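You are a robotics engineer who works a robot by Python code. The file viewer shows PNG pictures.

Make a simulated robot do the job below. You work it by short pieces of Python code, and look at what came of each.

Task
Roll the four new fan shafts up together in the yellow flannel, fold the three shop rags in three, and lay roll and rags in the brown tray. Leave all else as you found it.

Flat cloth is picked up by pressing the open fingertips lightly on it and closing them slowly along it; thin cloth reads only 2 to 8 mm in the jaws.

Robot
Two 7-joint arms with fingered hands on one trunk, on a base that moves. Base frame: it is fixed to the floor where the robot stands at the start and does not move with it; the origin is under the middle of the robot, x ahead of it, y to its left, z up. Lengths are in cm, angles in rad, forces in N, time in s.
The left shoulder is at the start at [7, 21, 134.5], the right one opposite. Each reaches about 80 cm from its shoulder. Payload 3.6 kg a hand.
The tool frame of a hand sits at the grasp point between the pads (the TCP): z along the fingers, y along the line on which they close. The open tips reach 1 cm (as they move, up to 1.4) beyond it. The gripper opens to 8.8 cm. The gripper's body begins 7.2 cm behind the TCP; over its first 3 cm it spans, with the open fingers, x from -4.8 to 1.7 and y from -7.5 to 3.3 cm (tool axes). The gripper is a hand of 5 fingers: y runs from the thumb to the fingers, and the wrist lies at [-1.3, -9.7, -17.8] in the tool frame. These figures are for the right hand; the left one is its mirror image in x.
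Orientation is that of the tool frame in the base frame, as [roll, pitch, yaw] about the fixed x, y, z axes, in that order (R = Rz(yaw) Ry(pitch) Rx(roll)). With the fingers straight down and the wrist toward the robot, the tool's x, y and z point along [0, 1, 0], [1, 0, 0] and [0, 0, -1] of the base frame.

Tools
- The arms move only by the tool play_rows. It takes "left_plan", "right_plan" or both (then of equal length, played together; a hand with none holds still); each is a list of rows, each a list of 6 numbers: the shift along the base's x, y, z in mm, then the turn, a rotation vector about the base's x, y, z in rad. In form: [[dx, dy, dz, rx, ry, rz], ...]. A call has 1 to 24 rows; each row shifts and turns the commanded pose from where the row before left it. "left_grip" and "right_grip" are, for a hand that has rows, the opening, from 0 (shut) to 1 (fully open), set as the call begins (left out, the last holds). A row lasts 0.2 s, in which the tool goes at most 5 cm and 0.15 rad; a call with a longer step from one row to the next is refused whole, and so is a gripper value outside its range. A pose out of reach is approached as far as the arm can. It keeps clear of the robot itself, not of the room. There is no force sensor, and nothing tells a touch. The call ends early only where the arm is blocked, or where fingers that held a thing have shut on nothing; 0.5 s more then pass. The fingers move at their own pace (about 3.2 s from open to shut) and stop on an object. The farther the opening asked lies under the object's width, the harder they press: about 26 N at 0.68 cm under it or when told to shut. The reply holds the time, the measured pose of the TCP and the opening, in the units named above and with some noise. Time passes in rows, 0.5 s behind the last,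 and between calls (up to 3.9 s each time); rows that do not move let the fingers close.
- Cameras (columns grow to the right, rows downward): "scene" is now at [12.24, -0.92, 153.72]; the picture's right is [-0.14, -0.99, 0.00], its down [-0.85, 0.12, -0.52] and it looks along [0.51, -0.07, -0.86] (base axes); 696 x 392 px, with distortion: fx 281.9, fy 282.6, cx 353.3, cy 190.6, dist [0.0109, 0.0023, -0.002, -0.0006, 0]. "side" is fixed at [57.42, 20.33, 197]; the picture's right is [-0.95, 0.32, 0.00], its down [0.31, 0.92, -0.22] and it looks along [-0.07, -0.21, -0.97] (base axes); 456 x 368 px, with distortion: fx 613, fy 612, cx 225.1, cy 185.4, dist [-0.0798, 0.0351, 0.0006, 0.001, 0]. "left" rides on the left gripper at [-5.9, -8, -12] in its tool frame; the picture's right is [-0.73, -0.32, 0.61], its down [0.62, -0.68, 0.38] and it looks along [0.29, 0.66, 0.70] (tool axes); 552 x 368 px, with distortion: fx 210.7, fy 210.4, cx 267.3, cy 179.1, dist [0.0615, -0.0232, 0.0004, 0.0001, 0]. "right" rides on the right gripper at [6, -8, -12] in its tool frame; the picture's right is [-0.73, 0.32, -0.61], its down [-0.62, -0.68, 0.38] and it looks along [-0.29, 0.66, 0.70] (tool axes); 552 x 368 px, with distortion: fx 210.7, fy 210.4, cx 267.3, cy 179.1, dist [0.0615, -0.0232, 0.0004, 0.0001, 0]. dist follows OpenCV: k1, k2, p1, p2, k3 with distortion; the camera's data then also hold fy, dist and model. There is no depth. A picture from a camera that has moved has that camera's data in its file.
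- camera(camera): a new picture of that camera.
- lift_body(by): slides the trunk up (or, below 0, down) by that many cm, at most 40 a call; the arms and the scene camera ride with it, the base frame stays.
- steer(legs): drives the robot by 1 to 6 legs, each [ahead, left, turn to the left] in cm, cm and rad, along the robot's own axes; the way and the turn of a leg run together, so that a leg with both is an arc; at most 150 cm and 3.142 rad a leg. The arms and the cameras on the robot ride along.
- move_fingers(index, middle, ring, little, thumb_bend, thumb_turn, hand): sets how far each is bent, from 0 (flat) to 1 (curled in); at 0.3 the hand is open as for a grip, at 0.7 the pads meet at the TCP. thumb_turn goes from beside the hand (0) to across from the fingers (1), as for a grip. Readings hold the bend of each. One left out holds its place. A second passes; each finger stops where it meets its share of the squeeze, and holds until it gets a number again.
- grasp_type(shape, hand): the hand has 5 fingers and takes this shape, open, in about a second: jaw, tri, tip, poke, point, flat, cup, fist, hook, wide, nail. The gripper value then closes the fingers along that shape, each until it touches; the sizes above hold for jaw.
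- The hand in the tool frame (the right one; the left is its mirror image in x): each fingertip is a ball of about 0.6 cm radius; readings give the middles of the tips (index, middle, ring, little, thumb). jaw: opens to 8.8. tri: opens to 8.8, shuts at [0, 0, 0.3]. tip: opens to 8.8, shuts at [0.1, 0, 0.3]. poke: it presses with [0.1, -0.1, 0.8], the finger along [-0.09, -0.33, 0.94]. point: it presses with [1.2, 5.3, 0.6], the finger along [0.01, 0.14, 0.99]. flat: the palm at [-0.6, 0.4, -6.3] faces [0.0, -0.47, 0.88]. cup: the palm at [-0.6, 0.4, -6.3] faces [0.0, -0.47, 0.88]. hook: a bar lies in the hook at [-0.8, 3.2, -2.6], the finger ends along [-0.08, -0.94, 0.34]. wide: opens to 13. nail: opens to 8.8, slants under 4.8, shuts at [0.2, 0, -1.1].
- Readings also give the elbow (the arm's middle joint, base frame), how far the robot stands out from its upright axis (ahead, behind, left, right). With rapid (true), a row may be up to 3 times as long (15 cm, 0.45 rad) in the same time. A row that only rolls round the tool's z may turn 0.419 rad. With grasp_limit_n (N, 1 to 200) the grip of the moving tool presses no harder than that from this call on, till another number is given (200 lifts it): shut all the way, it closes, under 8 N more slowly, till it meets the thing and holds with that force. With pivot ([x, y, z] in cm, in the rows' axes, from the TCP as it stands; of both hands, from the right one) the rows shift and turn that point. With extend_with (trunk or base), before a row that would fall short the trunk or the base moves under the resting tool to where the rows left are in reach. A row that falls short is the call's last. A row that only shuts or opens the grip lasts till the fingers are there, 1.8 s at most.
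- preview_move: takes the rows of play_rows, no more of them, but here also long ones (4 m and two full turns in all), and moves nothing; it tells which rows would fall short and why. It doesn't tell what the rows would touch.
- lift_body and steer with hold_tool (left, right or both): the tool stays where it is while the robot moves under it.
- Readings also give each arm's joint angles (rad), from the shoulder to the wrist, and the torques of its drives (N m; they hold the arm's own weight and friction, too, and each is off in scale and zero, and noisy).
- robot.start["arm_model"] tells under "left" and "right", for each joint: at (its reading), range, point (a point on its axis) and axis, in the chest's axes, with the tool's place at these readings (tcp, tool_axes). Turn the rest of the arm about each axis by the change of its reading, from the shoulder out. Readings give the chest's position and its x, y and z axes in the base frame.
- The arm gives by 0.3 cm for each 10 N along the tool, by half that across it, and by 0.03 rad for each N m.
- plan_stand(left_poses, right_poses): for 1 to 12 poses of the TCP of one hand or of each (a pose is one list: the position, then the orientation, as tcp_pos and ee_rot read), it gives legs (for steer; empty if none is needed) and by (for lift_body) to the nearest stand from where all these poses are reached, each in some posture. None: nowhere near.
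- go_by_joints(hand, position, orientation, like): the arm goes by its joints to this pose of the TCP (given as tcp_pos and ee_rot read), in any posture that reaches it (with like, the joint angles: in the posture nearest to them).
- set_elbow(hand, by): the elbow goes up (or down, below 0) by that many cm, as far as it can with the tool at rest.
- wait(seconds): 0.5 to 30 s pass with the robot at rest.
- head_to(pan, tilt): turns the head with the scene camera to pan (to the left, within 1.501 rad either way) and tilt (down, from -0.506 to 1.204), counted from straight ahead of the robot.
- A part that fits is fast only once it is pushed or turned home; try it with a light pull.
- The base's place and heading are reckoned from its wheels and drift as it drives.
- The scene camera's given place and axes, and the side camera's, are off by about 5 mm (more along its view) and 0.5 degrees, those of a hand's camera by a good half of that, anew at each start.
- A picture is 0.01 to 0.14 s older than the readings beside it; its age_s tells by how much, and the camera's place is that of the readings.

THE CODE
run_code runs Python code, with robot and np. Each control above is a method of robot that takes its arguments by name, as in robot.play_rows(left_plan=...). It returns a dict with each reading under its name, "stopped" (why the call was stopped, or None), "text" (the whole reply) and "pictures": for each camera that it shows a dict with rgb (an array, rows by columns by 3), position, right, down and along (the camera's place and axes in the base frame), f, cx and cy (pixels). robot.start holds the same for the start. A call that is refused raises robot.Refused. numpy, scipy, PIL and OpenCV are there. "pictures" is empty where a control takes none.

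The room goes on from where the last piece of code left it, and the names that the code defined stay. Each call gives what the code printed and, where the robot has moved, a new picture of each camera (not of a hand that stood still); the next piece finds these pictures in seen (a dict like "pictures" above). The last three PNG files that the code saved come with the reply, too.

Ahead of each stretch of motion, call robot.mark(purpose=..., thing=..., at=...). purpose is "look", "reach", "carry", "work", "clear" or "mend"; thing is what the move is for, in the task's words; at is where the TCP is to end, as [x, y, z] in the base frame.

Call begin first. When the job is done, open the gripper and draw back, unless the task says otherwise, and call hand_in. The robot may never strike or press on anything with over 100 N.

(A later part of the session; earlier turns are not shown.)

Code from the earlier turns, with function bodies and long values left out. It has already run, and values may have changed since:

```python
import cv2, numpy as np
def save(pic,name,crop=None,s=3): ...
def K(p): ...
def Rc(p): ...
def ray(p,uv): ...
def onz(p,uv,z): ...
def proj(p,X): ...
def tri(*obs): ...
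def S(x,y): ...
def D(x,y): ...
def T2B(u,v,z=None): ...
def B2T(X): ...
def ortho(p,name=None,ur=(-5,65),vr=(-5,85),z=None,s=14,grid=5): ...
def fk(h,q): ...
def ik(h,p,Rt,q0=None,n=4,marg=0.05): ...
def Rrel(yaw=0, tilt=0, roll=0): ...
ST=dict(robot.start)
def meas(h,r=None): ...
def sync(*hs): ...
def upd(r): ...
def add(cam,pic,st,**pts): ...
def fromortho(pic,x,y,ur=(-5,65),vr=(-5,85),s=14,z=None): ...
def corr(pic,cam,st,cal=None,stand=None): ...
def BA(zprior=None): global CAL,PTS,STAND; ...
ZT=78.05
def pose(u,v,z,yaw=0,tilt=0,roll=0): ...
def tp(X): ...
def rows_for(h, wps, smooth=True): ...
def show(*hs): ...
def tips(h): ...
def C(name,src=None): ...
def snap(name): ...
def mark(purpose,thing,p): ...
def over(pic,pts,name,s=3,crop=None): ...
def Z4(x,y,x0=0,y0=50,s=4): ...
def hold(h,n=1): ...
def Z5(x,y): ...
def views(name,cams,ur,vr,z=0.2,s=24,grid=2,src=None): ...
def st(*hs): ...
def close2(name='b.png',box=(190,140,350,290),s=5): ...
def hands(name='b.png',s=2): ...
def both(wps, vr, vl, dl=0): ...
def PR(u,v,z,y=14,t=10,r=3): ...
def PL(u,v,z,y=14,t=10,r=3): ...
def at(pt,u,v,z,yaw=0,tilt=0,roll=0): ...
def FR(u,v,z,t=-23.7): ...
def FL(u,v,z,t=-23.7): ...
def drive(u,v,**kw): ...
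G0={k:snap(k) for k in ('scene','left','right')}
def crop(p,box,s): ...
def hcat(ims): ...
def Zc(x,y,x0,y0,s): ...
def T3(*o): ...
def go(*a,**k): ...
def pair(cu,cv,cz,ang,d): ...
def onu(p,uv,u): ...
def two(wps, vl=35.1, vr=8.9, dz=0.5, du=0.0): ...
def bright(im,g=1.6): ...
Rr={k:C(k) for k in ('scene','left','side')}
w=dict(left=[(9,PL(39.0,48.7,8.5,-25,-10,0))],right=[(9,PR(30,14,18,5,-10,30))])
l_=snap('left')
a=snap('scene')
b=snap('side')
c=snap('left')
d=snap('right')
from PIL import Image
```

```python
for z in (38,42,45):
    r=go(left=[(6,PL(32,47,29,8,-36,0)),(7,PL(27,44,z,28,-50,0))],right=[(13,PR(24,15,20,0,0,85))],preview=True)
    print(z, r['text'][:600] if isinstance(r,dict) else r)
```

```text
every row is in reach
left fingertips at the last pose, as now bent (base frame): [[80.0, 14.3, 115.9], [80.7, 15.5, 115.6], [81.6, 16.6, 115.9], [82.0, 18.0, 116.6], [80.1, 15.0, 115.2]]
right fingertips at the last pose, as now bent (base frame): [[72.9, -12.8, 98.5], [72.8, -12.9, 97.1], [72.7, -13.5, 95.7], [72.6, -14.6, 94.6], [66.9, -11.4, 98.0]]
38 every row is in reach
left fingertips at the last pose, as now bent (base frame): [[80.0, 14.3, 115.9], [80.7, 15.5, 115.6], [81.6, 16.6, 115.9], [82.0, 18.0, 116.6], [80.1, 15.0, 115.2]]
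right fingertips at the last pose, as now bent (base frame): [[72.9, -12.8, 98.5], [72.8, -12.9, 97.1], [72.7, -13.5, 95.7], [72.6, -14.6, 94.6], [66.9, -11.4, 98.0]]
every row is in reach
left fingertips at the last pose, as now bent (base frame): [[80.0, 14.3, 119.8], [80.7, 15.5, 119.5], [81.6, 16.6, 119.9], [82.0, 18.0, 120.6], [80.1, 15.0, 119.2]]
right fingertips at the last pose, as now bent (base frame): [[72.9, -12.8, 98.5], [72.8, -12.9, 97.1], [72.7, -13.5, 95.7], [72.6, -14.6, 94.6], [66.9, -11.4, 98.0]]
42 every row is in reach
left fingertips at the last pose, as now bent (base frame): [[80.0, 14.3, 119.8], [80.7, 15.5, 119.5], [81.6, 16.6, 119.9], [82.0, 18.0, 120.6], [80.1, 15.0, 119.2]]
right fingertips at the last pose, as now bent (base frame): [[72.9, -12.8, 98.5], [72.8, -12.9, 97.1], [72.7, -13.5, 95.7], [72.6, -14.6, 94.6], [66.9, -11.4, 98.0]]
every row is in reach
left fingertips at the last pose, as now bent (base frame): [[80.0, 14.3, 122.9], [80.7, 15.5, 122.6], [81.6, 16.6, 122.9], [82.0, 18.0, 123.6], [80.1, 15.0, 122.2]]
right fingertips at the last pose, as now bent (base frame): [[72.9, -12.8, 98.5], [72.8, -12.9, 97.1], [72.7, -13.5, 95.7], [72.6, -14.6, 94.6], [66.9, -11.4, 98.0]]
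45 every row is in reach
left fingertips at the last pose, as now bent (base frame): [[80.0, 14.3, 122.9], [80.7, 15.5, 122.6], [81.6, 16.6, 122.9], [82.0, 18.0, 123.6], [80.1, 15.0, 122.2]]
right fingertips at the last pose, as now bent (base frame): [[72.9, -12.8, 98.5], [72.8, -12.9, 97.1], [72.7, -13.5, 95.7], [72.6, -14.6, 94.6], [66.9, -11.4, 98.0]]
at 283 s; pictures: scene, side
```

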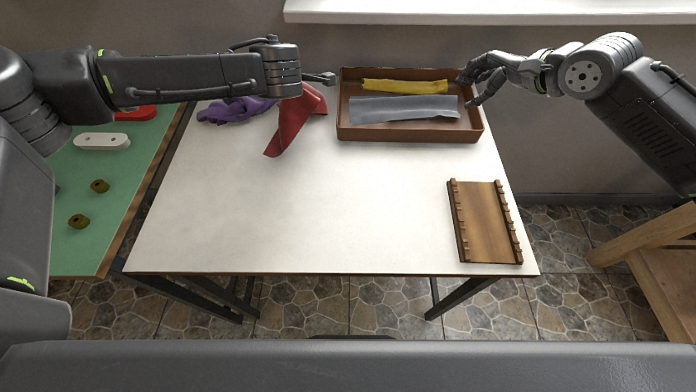

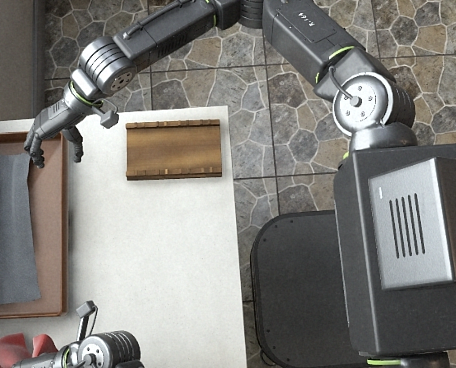

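```python
pl=PL(27,43,42,28,-50,0)
mark('work','red shop rag',pl)
r=go(left=[(6,PL(32,47,29,8,-36,0)),(7,pl)],right=[(13,PR(24,15,20,0,0,85))])
show()
a=snap('scene'); b=snap('side'); c=snap('left'); d=snap('right')
save(a,'a.png',(150,0,560,300),3)
save(b,'b.png',(0,120,260,368),3)
save(d,'c.png',None,2)
```

```text
left tcp [26.92 43.08 41.85] err [-0.08  0.08 -0.15] rot [0.2 0.1 0.2] open 0.0 elbow [-2. 80. 41.]
right tcp [23.96 15.11 20.  ] err [-0.04  0.11 -0.  ] rot [-0.2 -0.1 -0.3] open 4.86 elbow [-14. -11.  19.]
left tcp [26.92 43.08 41.85] err [-0.08  0.08 -0.15] rot [0.2 0.1 0.2] open 0.0 elbow [-2. 80. 41.]
right tcp [23.96 15.11 20.  ] err [-0.04  0.11 -0.  ] rot [-0.2 -0.1 -0.3] open 4.86 elbow [-14. -11.  19.]
at 286 s; pictures: scene, right, left, side, a.png, b.png, c.png
```

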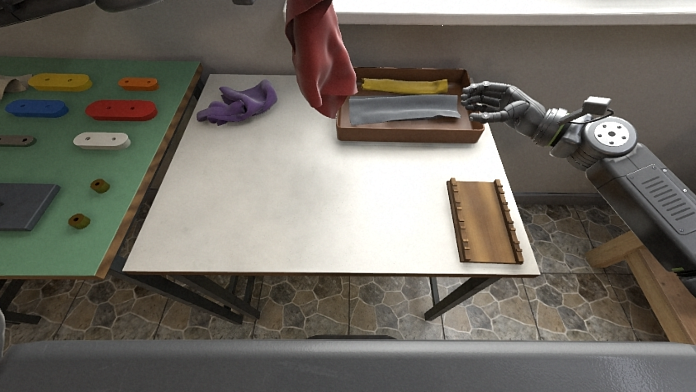

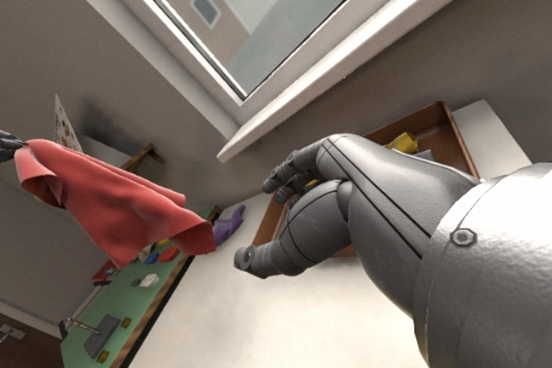

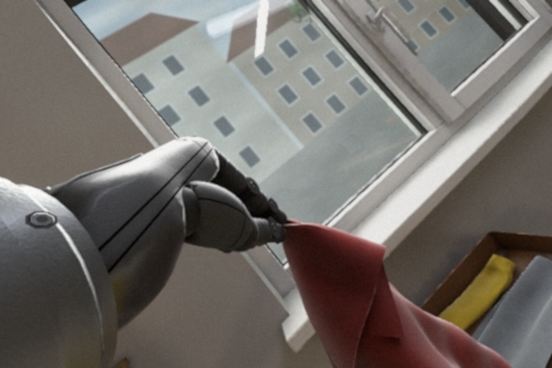

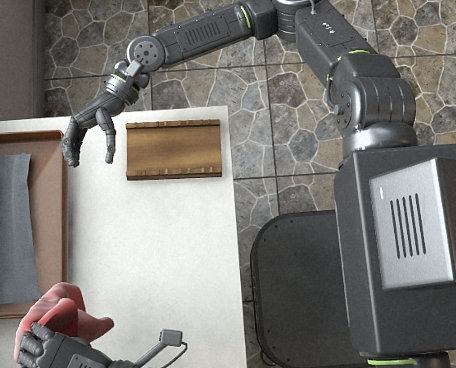

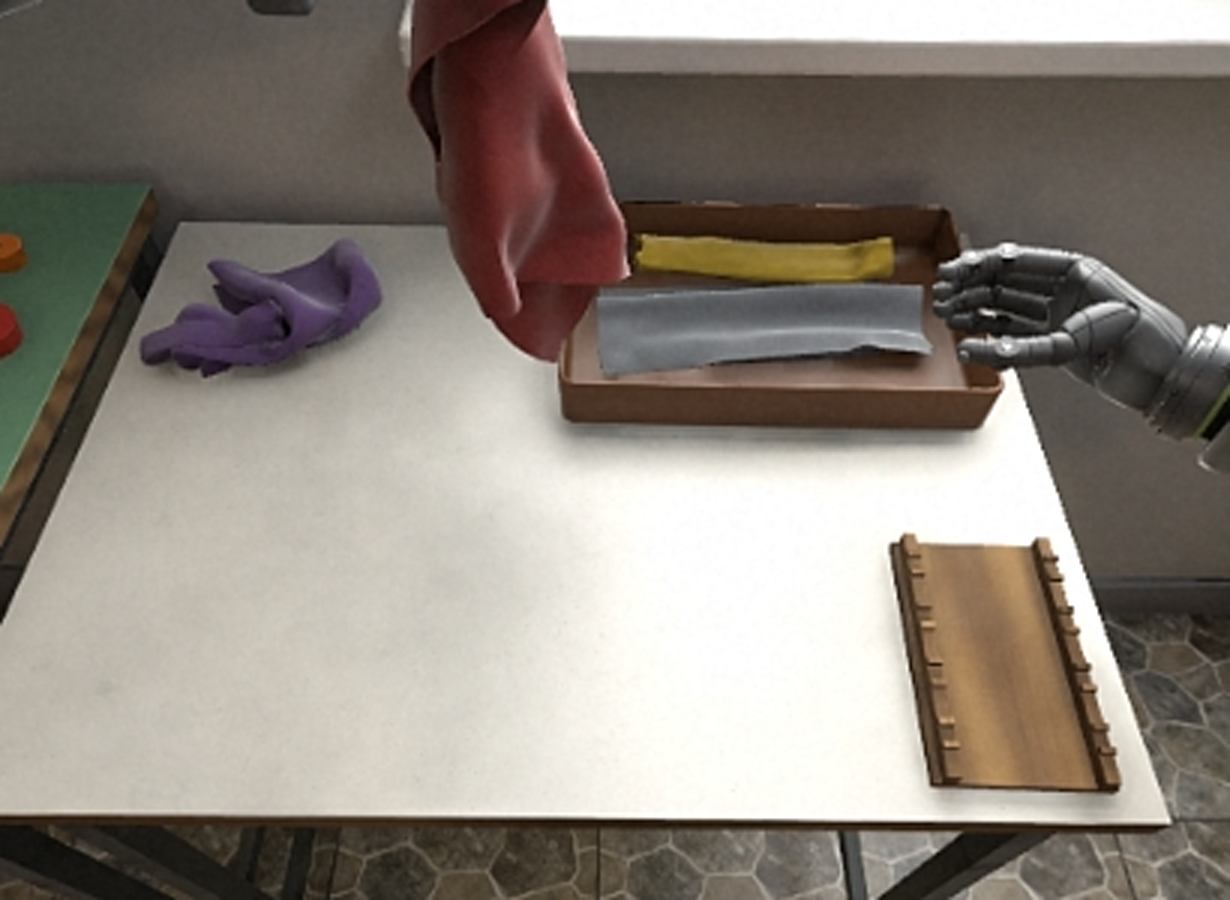

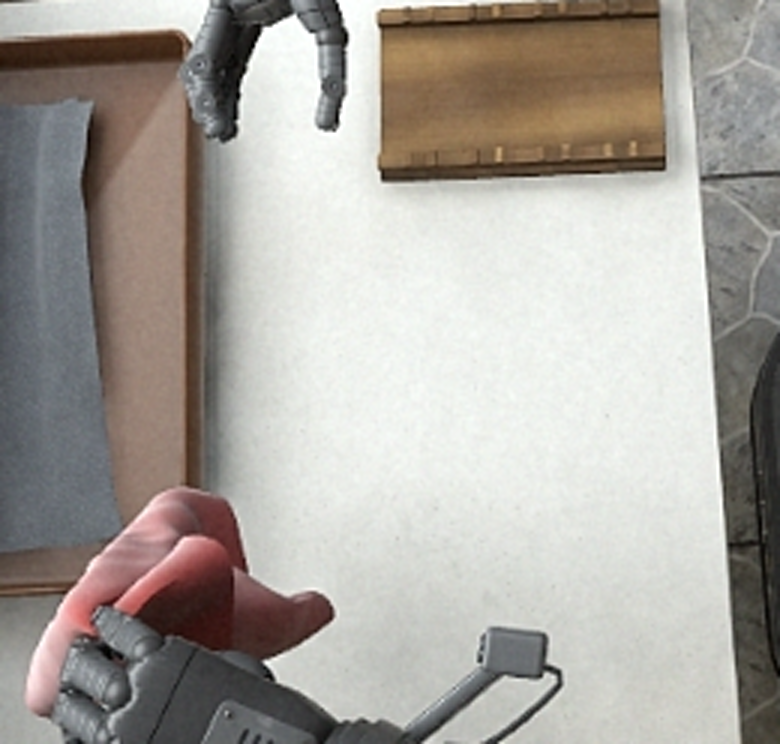

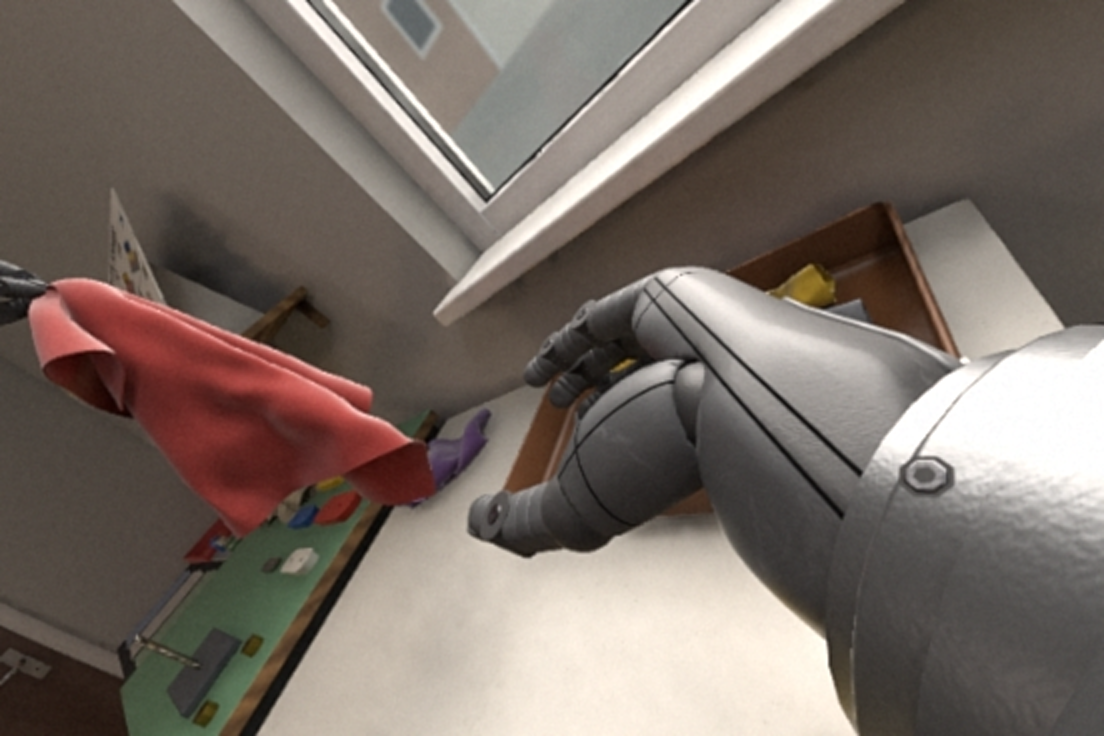

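```python
def avg(name,n=4):
    ps=[snap(name) for _ in range(n)]
    p=dict(ps[-1]);p['rgb']=np.clip(np.mean([q['rgb'].astype(float) for q in ps],0),0,255).astype(np.uint8);return p
A1={c:avg(c) for c in ('scene','side','left','right')}
def gam(im,g=0.6): return (255*(im/255.)**g).astype(np.uint8)
Image.fromarray(gam(crop(A1['right'],(0,120,240,285),6))).save('a.png')
Image.fromarray(hcat([gam(crop(A1['scene'],(275,0,375,130),7)),gam(crop(A1['side'],(0,270,130,368),6))])).save('b.png')
Image.fromarray(gam(crop(A1['left'],(260,190,530,368),5))).save('c.png')
```

```text
at 289 s; pictures: a.png, b.png, c.png
```

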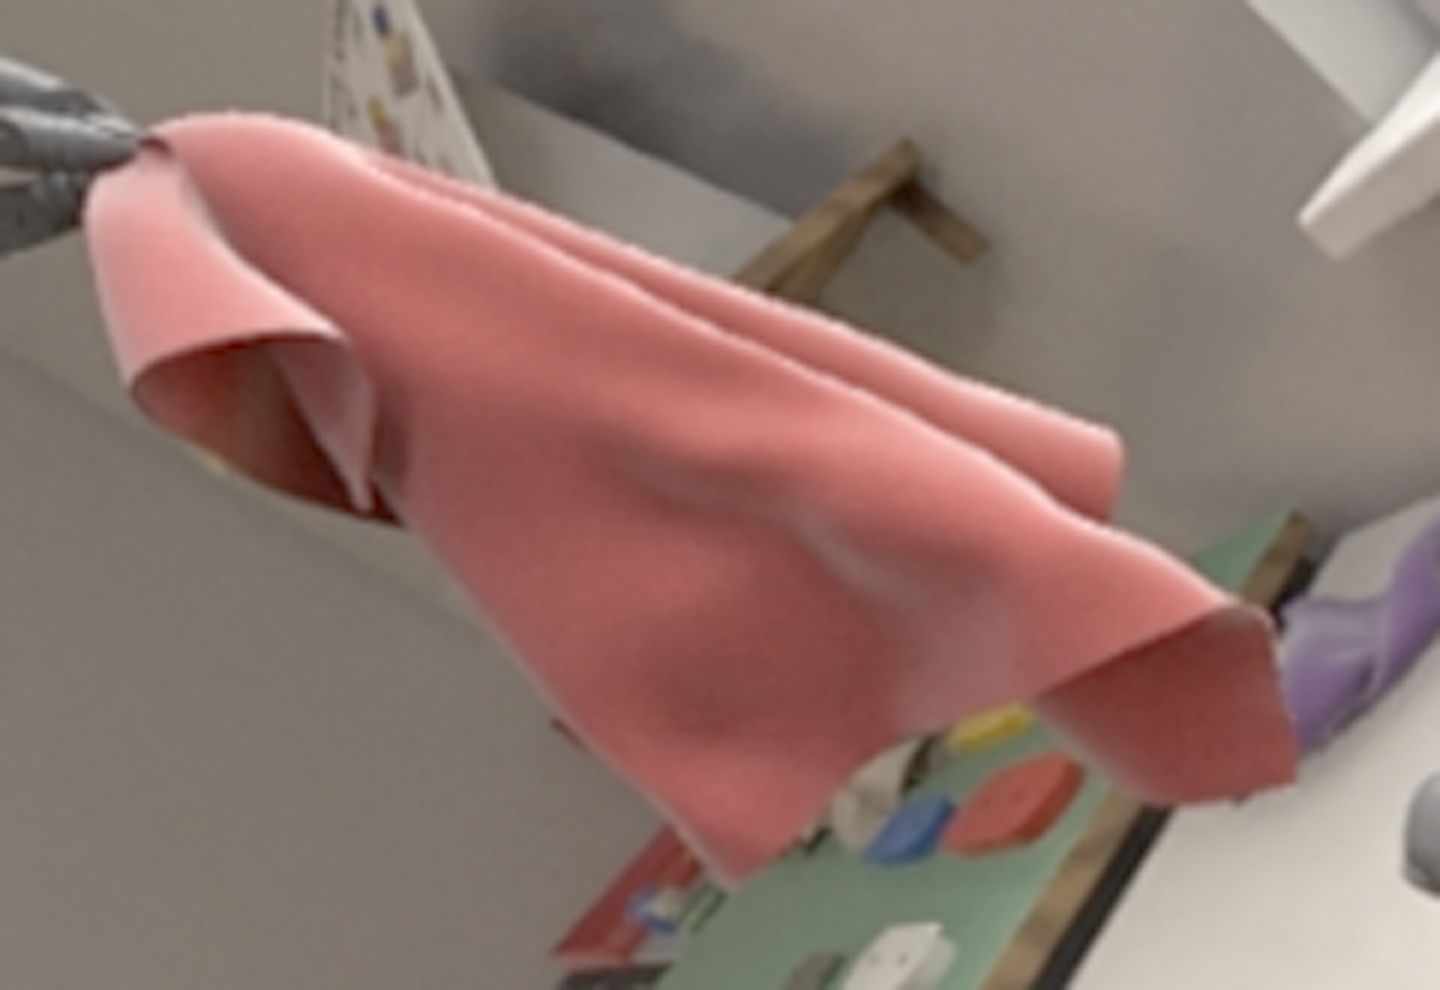

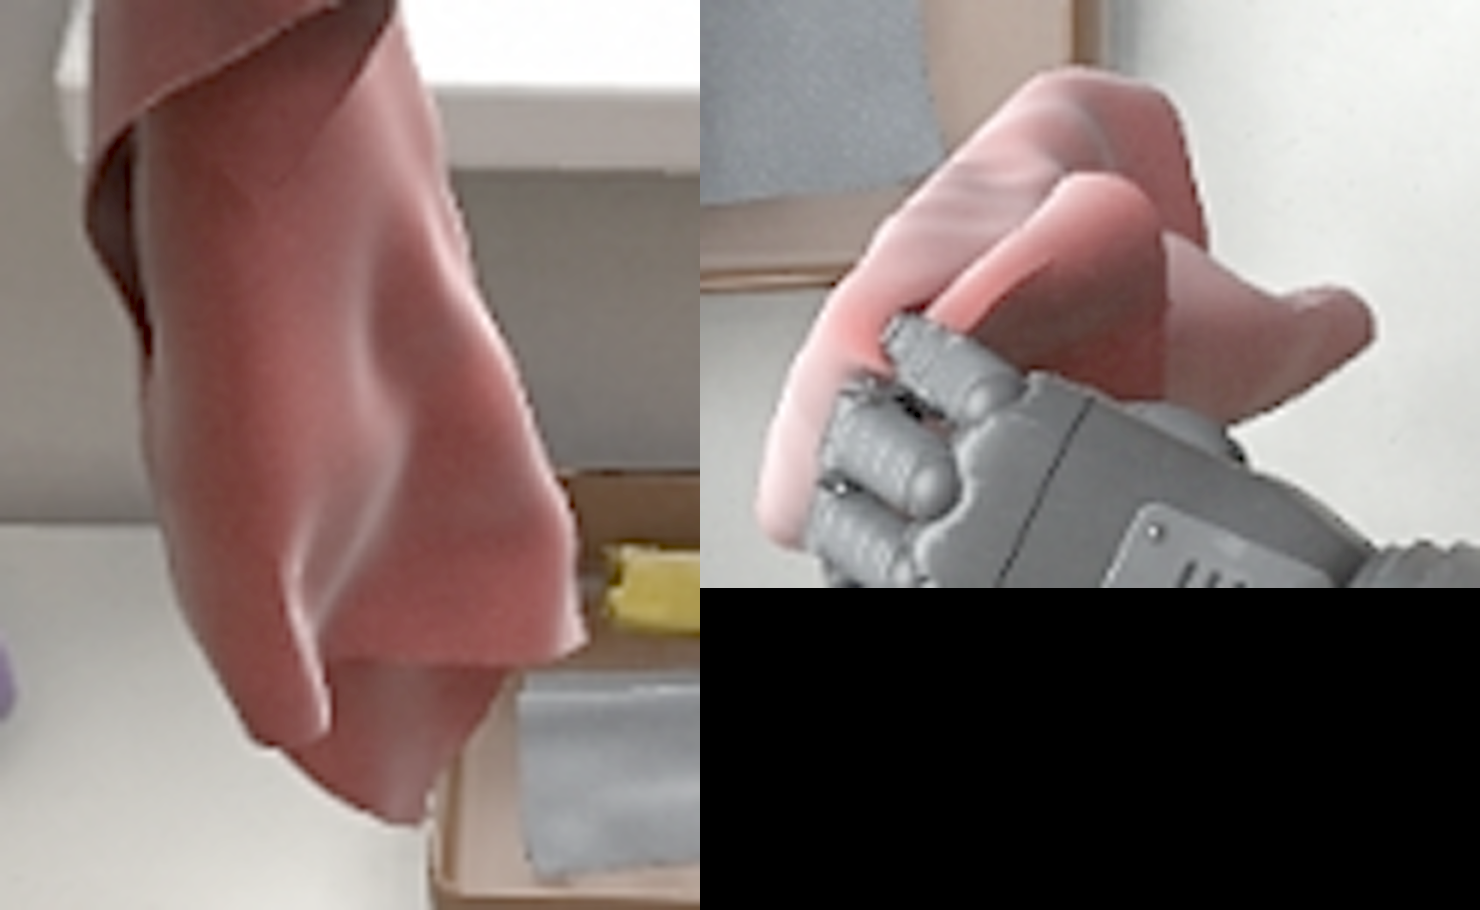

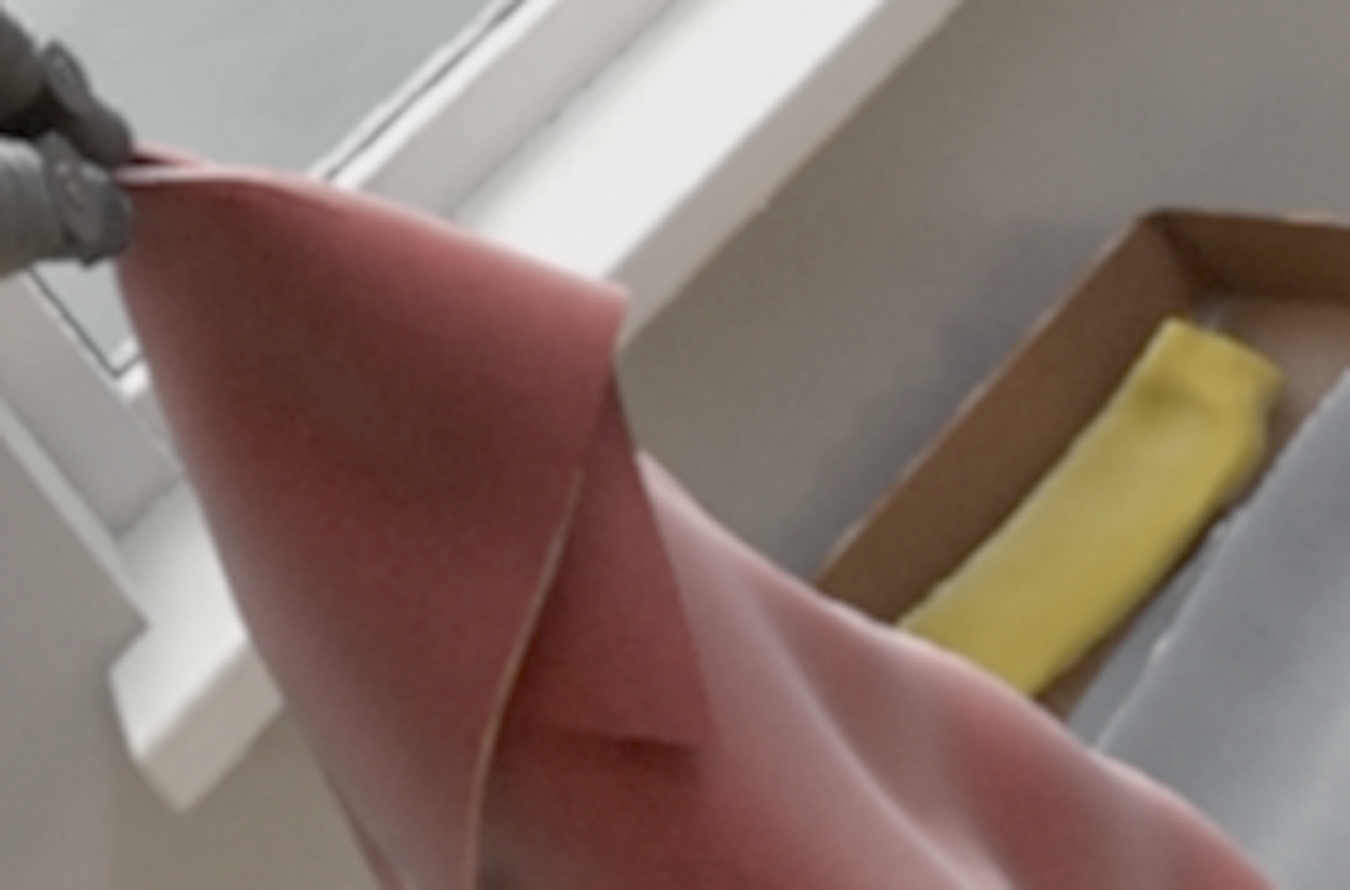

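```python
R_=lambda x,y:(A1['right'],Zc(x,y,0,120,6)); S_=lambda x,y:(A1['scene'],Zc(x,y,275,0,7)); D_=lambda x,y:(A1['side'],Zc(x-700,y,0,270,6)); L_=lambda x,y:(A1['left'],Zc(x,y,260,190,5))
c1=T3(R_(365,512),S_(275,188),L_(722,748))
c2=T3(R_(735,892),S_(322,735)); T3(R_(735,892),S_(262,746)); T3(R_(735,892),D_(1372,325));T3(S_(322,735),D_(1372,325));T3(S_(262,746),D_(1372,325))
c3=T3(R_(1295,787),S_(422,825))
T3(R_(1235,606),S_(585,640),D_(1060,68))
T3(R_(1170,803),S_(300,765));T3(R_(1120,435),D_(765,530))
g=np.array([27,43,42]);print([np.linalg.norm(c-g) for c in (c1,c2,c3)],np.linalg.norm(c2-c3))
```

```text
[23.78 41.58 33.11] [0.13, 0.44, 0.35]
[20.99 41.19 22.22] [0.2, 0.2]
[21.11 42.65 21.93] [0.08, 0.08]
[21.07 42.6  21.88] [0.01, 0.01]
[21.16 41.91 22.19] [0.71, 0.71]
[21.03 42.62 22.1 ] [0.01, 0.01]
[29.44 39.68 11.7 ] [0.06, 0.06]
[30.35 34.91 17.71] [0.13, 0.1, 0.21]
[28.55 43.02 14.06] [0.62, 0.62]
[37.88 46.58 20.99] [0.56, 0.56]
[np.float64(9.562740410193578), np.float64(20.753758742263784), np.float64(30.579228933031693)] 13.581988072443597
at 289 s; pictures: none, as the robot has not moved
```

```python
for rr in (95,105,115):
    try:
        r=go(left=[(9,PL(27,41,49,28,-55,0))],right=[(9,PR(29,31,19,0,0,rr))],preview=True)
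    except Exception as e: print(e)
print(ST.keys())
```

```text
every row is in reach
left fingertips at the last pose, as now bent (base frame): [[79.2, 11.4, 126.8], [80.0, 12.6, 126.5], [80.9, 13.7, 126.9], [81.2, 15.1, 127.5], [79.4, 12.1, 126.2]]
right fingertips at the last pose, as now bent (base frame): [[81.7, 1.3, 97.5], [81.7, 1.4, 96.1], [81.7, 1.1, 94.7], [81.6, 0.2, 93.4], [75.8, 2.8, 97.0]]
every row is in reach
left fingertips at the last pose, as now bent (base frame): [[79.2, 11.4, 126.8], [80.0, 12.6, 126.5], [80.9, 13.7, 126.9], [81.2, 15.1, 127.5], [79.4, 12.1, 126.2]]
right fingertips at the last pose, as now bent (base frame): [[81.7, 1.2, 97.6], [81.8, 1.6, 96.2], [81.8, 1.5, 94.8], [81.8, 0.8, 93.3], [75.8, 2.8, 97.1]]
every row is in reach
left fingertips at the last pose, as now bent (base frame): [[79.2, 11.4, 126.8], [80.0, 12.6, 126.5], [80.9, 13.7, 126.9], [81.2, 15.1, 127.5], [79.4, 12.1, 126.2]]
right fingertips at the last pose, as now bent (base frame): [[81.7, 1.1, 97.6], [81.8, 1.7, 96.3], [81.9, 1.9, 94.9], [82.0, 1.5, 93.4], [75.8, 2.8, 97.1]]
dict_keys(['stopped', 'text', 'time_s', 'left_tcp_pos', 'left_ee_rot', 'left_opening', 'left_shape', 'left_bend', 'left_fingertips', 'left_joint angles', 'left_joint torques', 'left_elbow', 'right_tcp_pos', 'right_ee_rot', 'right_opening', 'right_shape', 'right_bend', 'right_fingertips', 'right_joint angles', 'right_joint torques', 'right_elbow', 'trunk travel left (down, up)', 'robot x, y, heading', 'stands out', 'chest position', 'chest axes', 'head pan, tilt', 'pictures', 'arm_model', "right joints allow a turn about the tool's z of", "left joints allow a turn about the tool's z of", 'left hand out of reach, approached as far as the arm can'])
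at 289 s; pictures: scene, side
```

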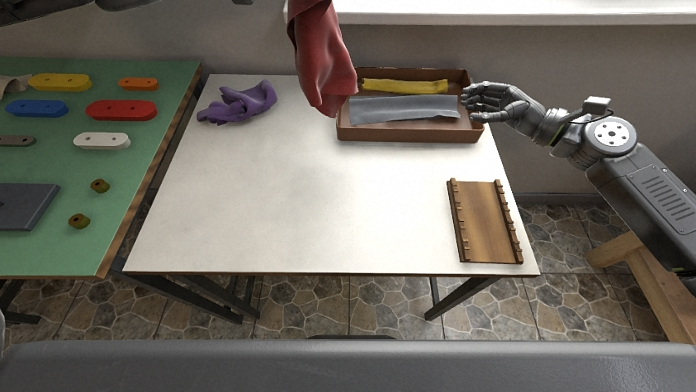

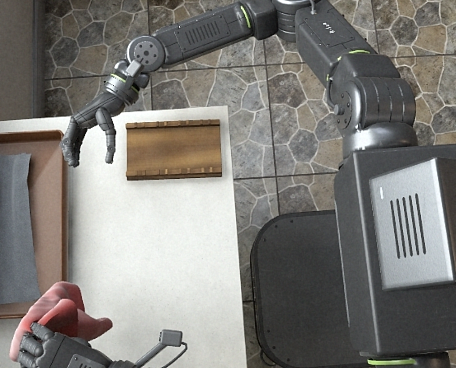

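```python
pr=PR(28.4,34.6,19.4,0,0,105)
mark('reach','red shop rag',pr)
r=go(left=[(8,PL(26,43,50,28,-50,0)),(3,PL(26,43,50,28,-50,0))],right=[(11,pr)])
A1={c:avg(c,3) for c in ('scene','side','right')}
Image.fromarray(gam(crop(A1['right'],(100,100,340,300),5))).save('a.png')
Image.fromarray(hcat([gam(crop(A1['scene'],(275,0,415,130),6)),gam(crop(A1['side'],(0,240,130,368),6))])).save('b.png')
```

```text
left tcp [25.94 43.21 49.9 ] err [-0.06  0.21 -0.1 ] rot [0.1 0.1 0.2] open 0.0 elbow [-3. 79. 46.]
right tcp [28.3  34.69 19.3 ] err [-0.1   0.09 -0.1 ] rot [-0.5 -0.   0.2] open 4.86 elbow [-7.  3. 10.]
at 293 s; pictures: scene, right, left, side, a.png, b.png
```

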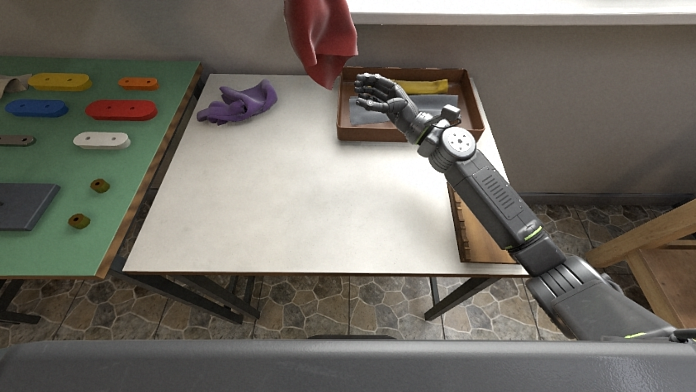

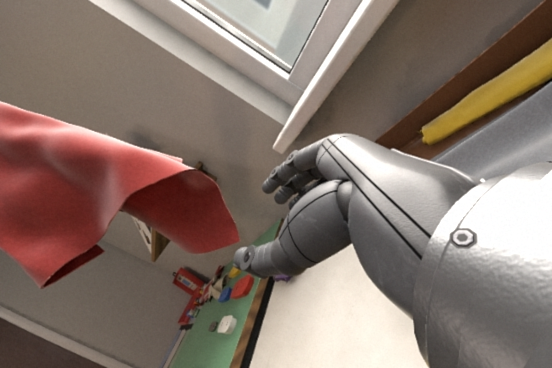

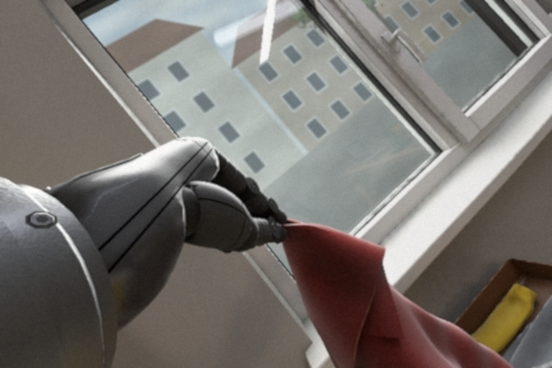

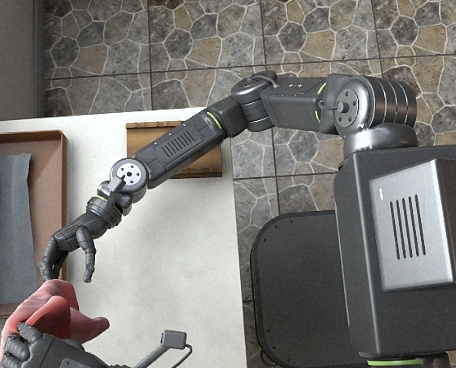

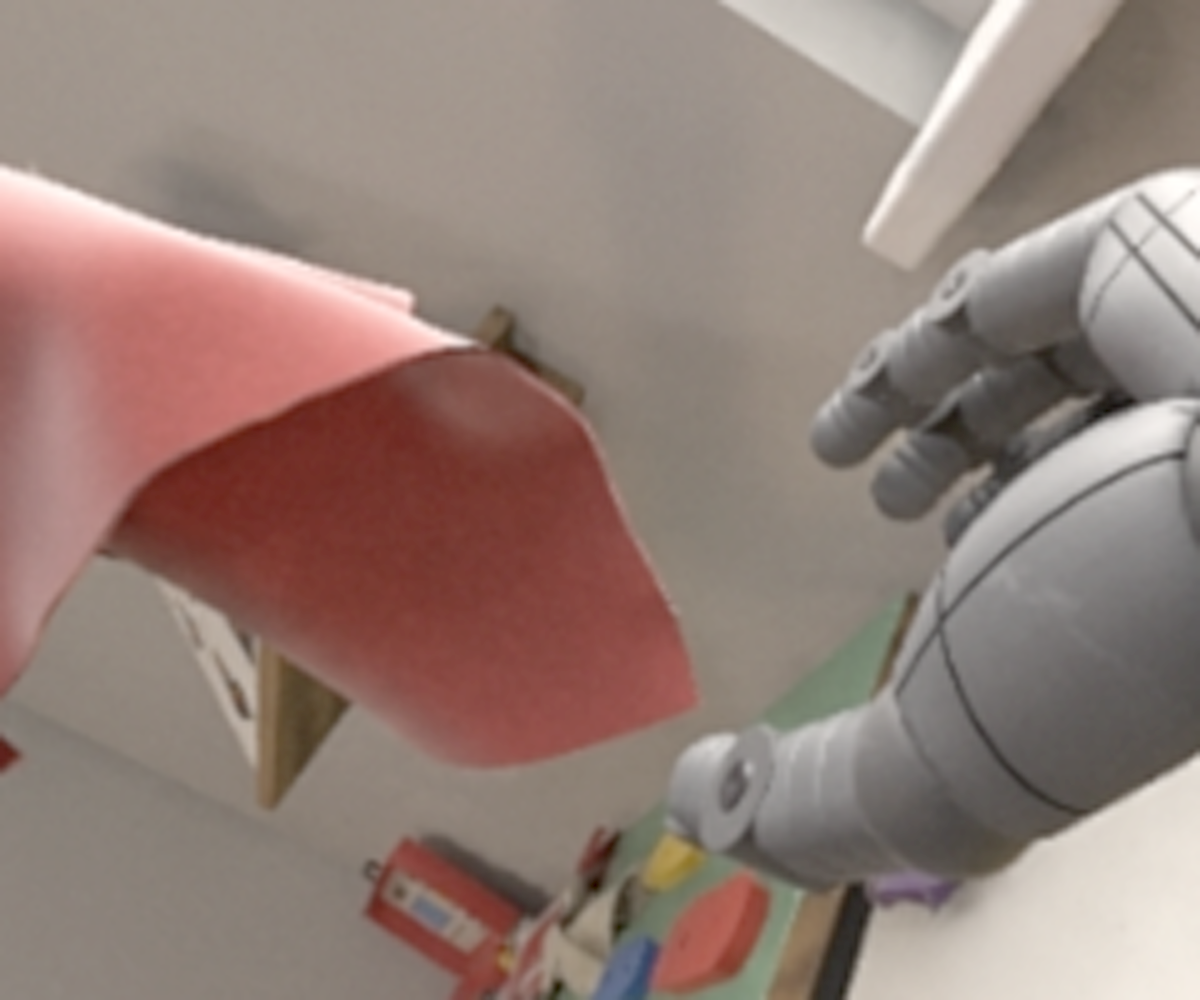

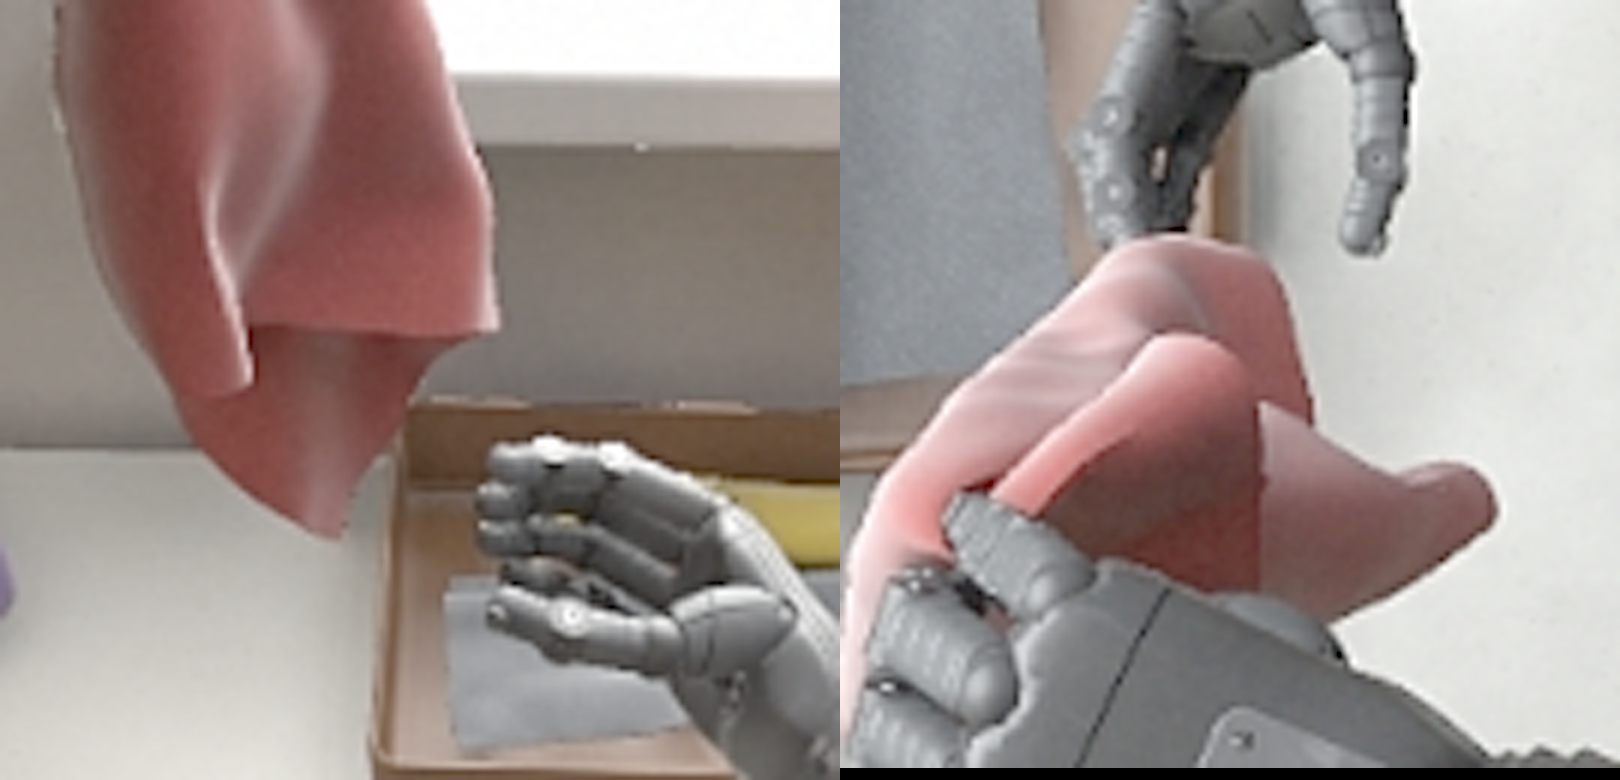

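```python
R_=lambda x,y:(A1['right'],Zc(x,y,100,100,5)); S_=lambda x,y:(A1['scene'],Zc(x,y,275,0,6))
c3=T3(R_(699,706),S_(340,541))
e1=T3(R_(585,420),S_(432,365))
e2=T3(R_(490,768),S_(225,470))
st('right')
T3(R_(840,435),S_(505,462)); T3(R_(700,775),S_(505,603))
print(ST['right_joint torques'])
```

```text
[28.27 39.96 19.61] [0.03, 0.03]
[30.54 37.09 23.96] [0.08, 0.08]
[26.9  43.12 22.59] [0.44, 0.44]
right tips [[31.32, 34.92, 19.96], [31.24, 35.29, 18.56], [31.29, 35.32, 17.16], [31.53, 34.64, 15.68], [25.19, 34.98, 19.39]] tq [9.58, 2.03, 4.88, 5.65, 0.35, 0.07, 0.03]
[31.28 34.85 20.19] [0.08, 0.08]
[25.24 34.87 19.9 ] [0.05, 0.05]
[9.58, 2.03, 4.88, 5.65, 0.35, 0.07, 0.03]
at 293 s; pictures: none, as the robot has not moved
```

```python
pr=PR(28.5,39.8,21.5,0,0,105)
mark('reach','red shop rag',pr)
r=go(right=[(5,pr)])
r=go(right=hold('right',8),rg=0,grasp_limit_n=7)
A1={c:avg(c,2) for c in ('scene','right')}
Image.fromarray(gam(crop(A1['right'],(100,100,340,300),5))).save('a.png')
Image.fromarray(gam(crop(A1['scene'],(275,0,415,130),6))).save('b.png')
st('right')
```

```text
right tcp [28.4  39.85 21.41] err [-0.1   0.05 -0.09] rot [-0.4 -0.   0.2] open 4.86 elbow [-3.  4. 11.]
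right tcp [28.42 39.87 21.42] err [-0.08  0.07 -0.08] rot [-0.5 -0.   0.2] open 0.0 elbow [-3.  4. 11.]
right tips [[28.69, 40.1, 22.12], [28.37, 40.49, 20.6], [28.27, 40.62, 19.15], [28.38, 39.79, 17.74], [27.68, 40.15, 21.55]] tq [10.65, 0.18, 5.22, 5.04, 0.14, 0.15, -0.03]
at 298 s; pictures: scene, right, side, a.png, b.png
```

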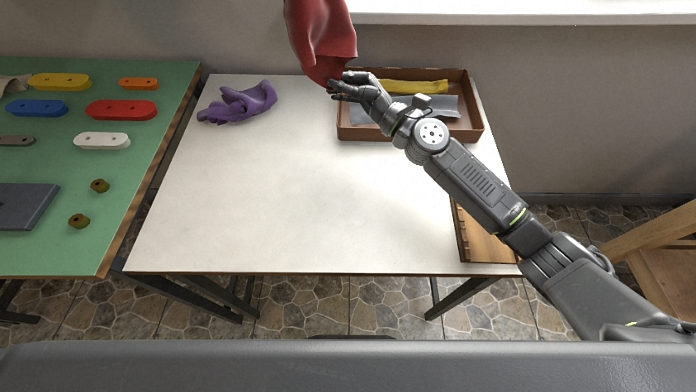

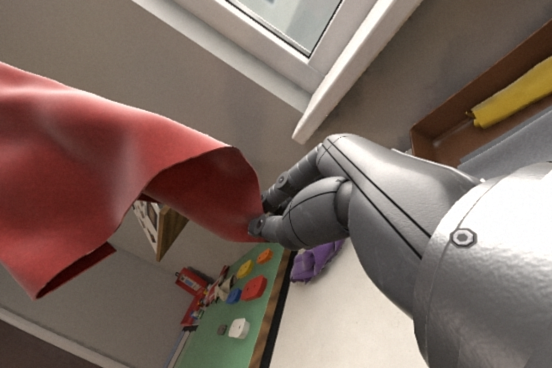

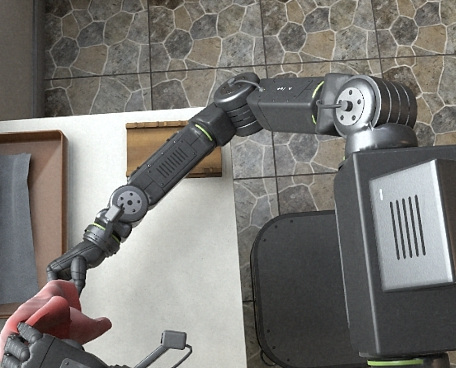

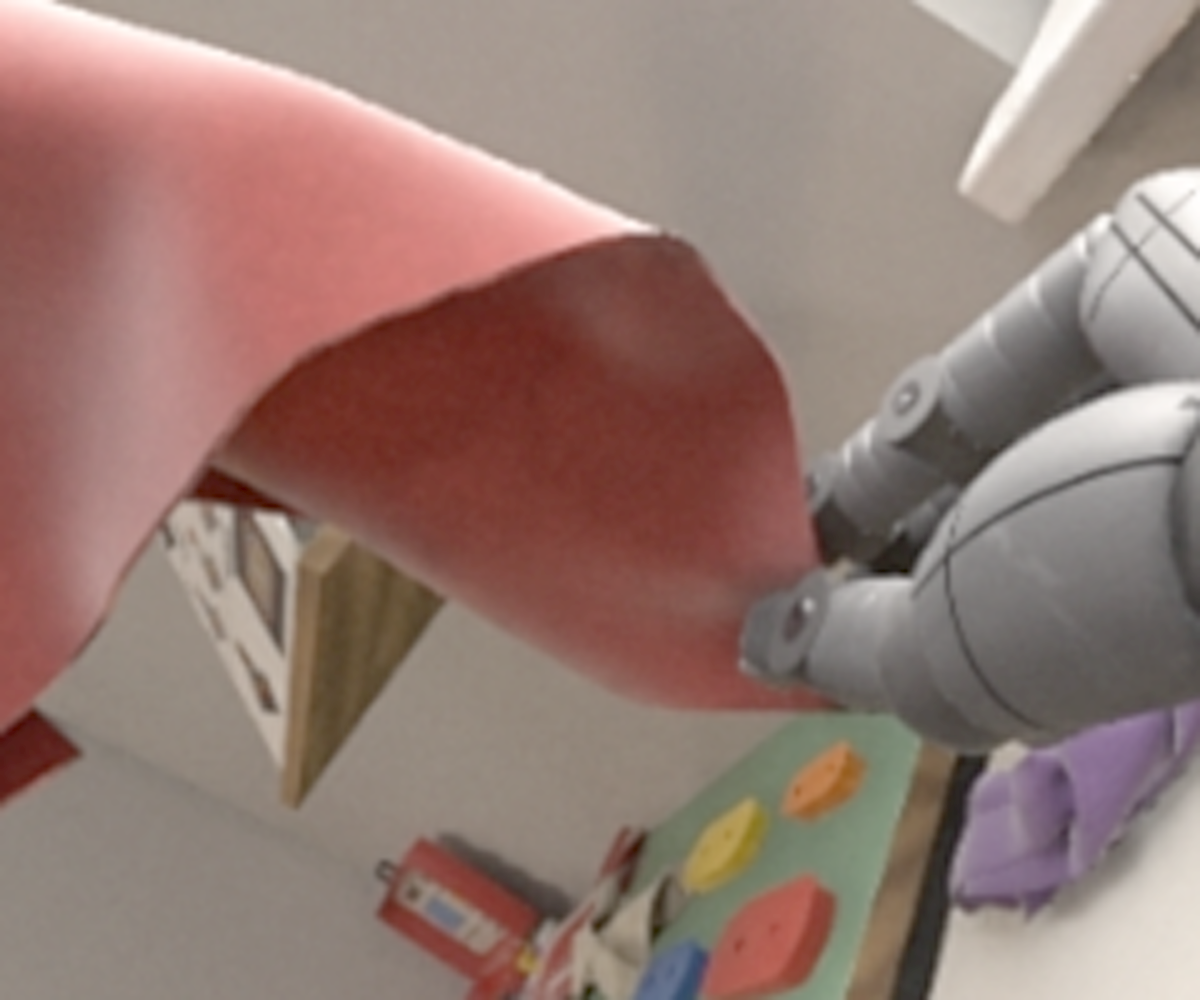

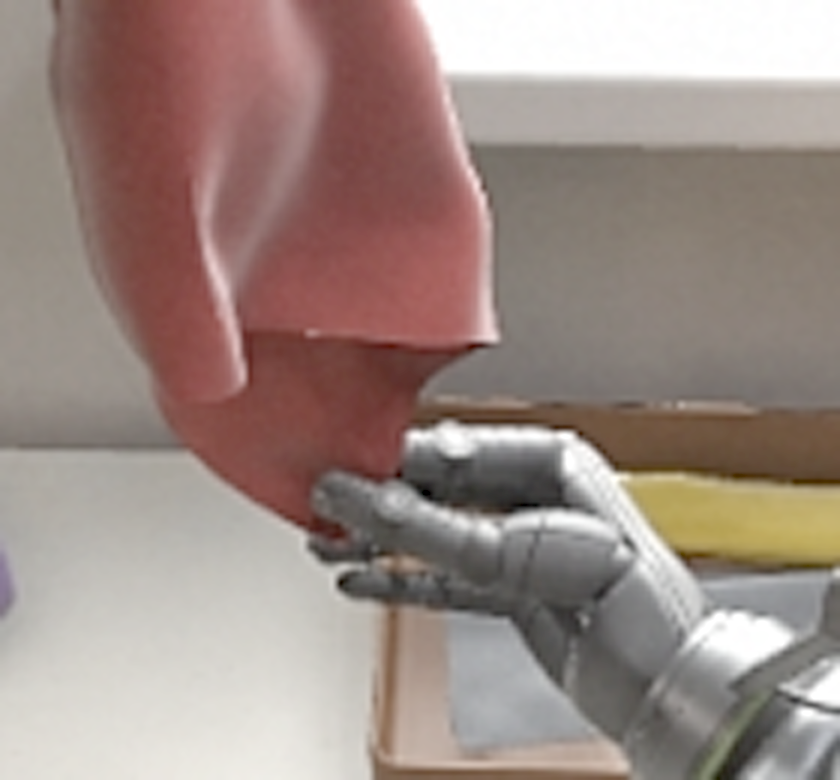

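```python
Lw=[(4,PL(26,48,46,24,-46,5)),(5,PL(26,53,39,18,-38,15)),(5,PL(26,54,32,12,-28,28))]
Rw=[(4,PR(28,34,27,5,-12,78)),(5,PR(27.5,31,38,16,-32,38)),(5,PR(27,33,46,25,-48,0))]
r=go(left=Lw,right=Rw,preview=True)
```

```text
Traceback (most recent call last):
  File "code96", line 3, in <module>
    r=go(left=Lw,right=Rw,preview=True)
  File "code67", line 4, in go
    r=_go(*a,**k)
  File "code9", line 38, in go
    if not kw.get('rapid'): assert m<=50 and mr<=.15,(h,m,mr)
                                   ^^^^^^^^^^^^^^^^^
AssertionError: ('right', np.float64(25.049944515876973), np.float64(0.15516731627373653))
at 298 s; pictures: none, as the robot has not moved
```

```python
Lw=[(5,PL(26,48,46,24,-46,5)),(6,PL(26,53,39,18,-38,15)),(7,PL(26,54,32,12,-28,28))]
Rw=[(5,PR(28,34,27,5,-12,78)),(6,PR(27.5,31,38,16,-32,40)),(7,PR(27,33,46,25,-48,3))]
r=go(left=Lw,right=Rw,preview=True)
```

```text
every row is in reach
left fingertips at the last pose, as now bent (base frame): [[81.4, 24.2, 109.9], [82.0, 25.3, 109.2], [83.0, 26.4, 108.9], [83.7, 27.8, 109.2], [81.3, 24.9, 109.3]]
right fingertips at the last pose, as now bent (base frame): [[77.7, 4.9, 124.0], [77.8, 3.4, 123.7], [77.8, 1.9, 123.8], [77.4, 0.5, 124.6], [77.1, 4.1, 123.3]]
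at 298 s; pictures: scene, side
```

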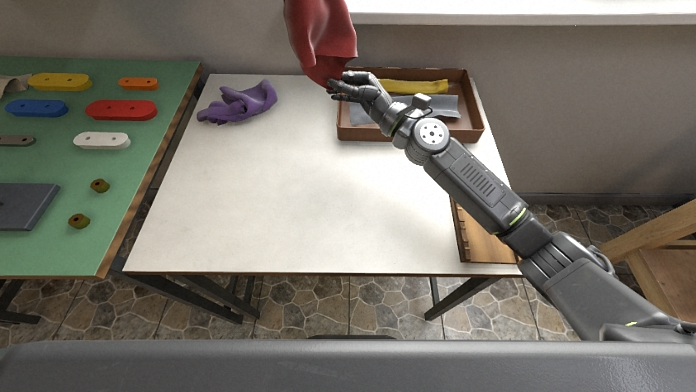

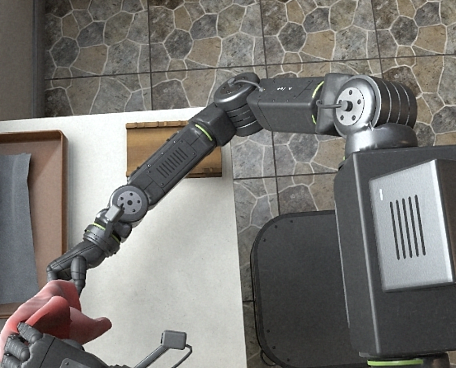

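```python
mark('work','red shop rag',Rw[-1][1])
r=go(left=Lw,right=Rw)
hands('b.png')
```

```text
left tcp [25.97 54.11 31.89] err [-0.03  0.11 -0.11] rot [ 0.1 -0.   0.2] open 0.0 elbow [-10.  86.  38.]
right tcp [26.93 33.09 46.  ] err [-0.07  0.09  0.  ] rot [ 0.1  0.  -0.1] open 0.0 elbow [ 5. -2. 36.]
at 304 s; pictures: scene, right, left, side, b.png
```

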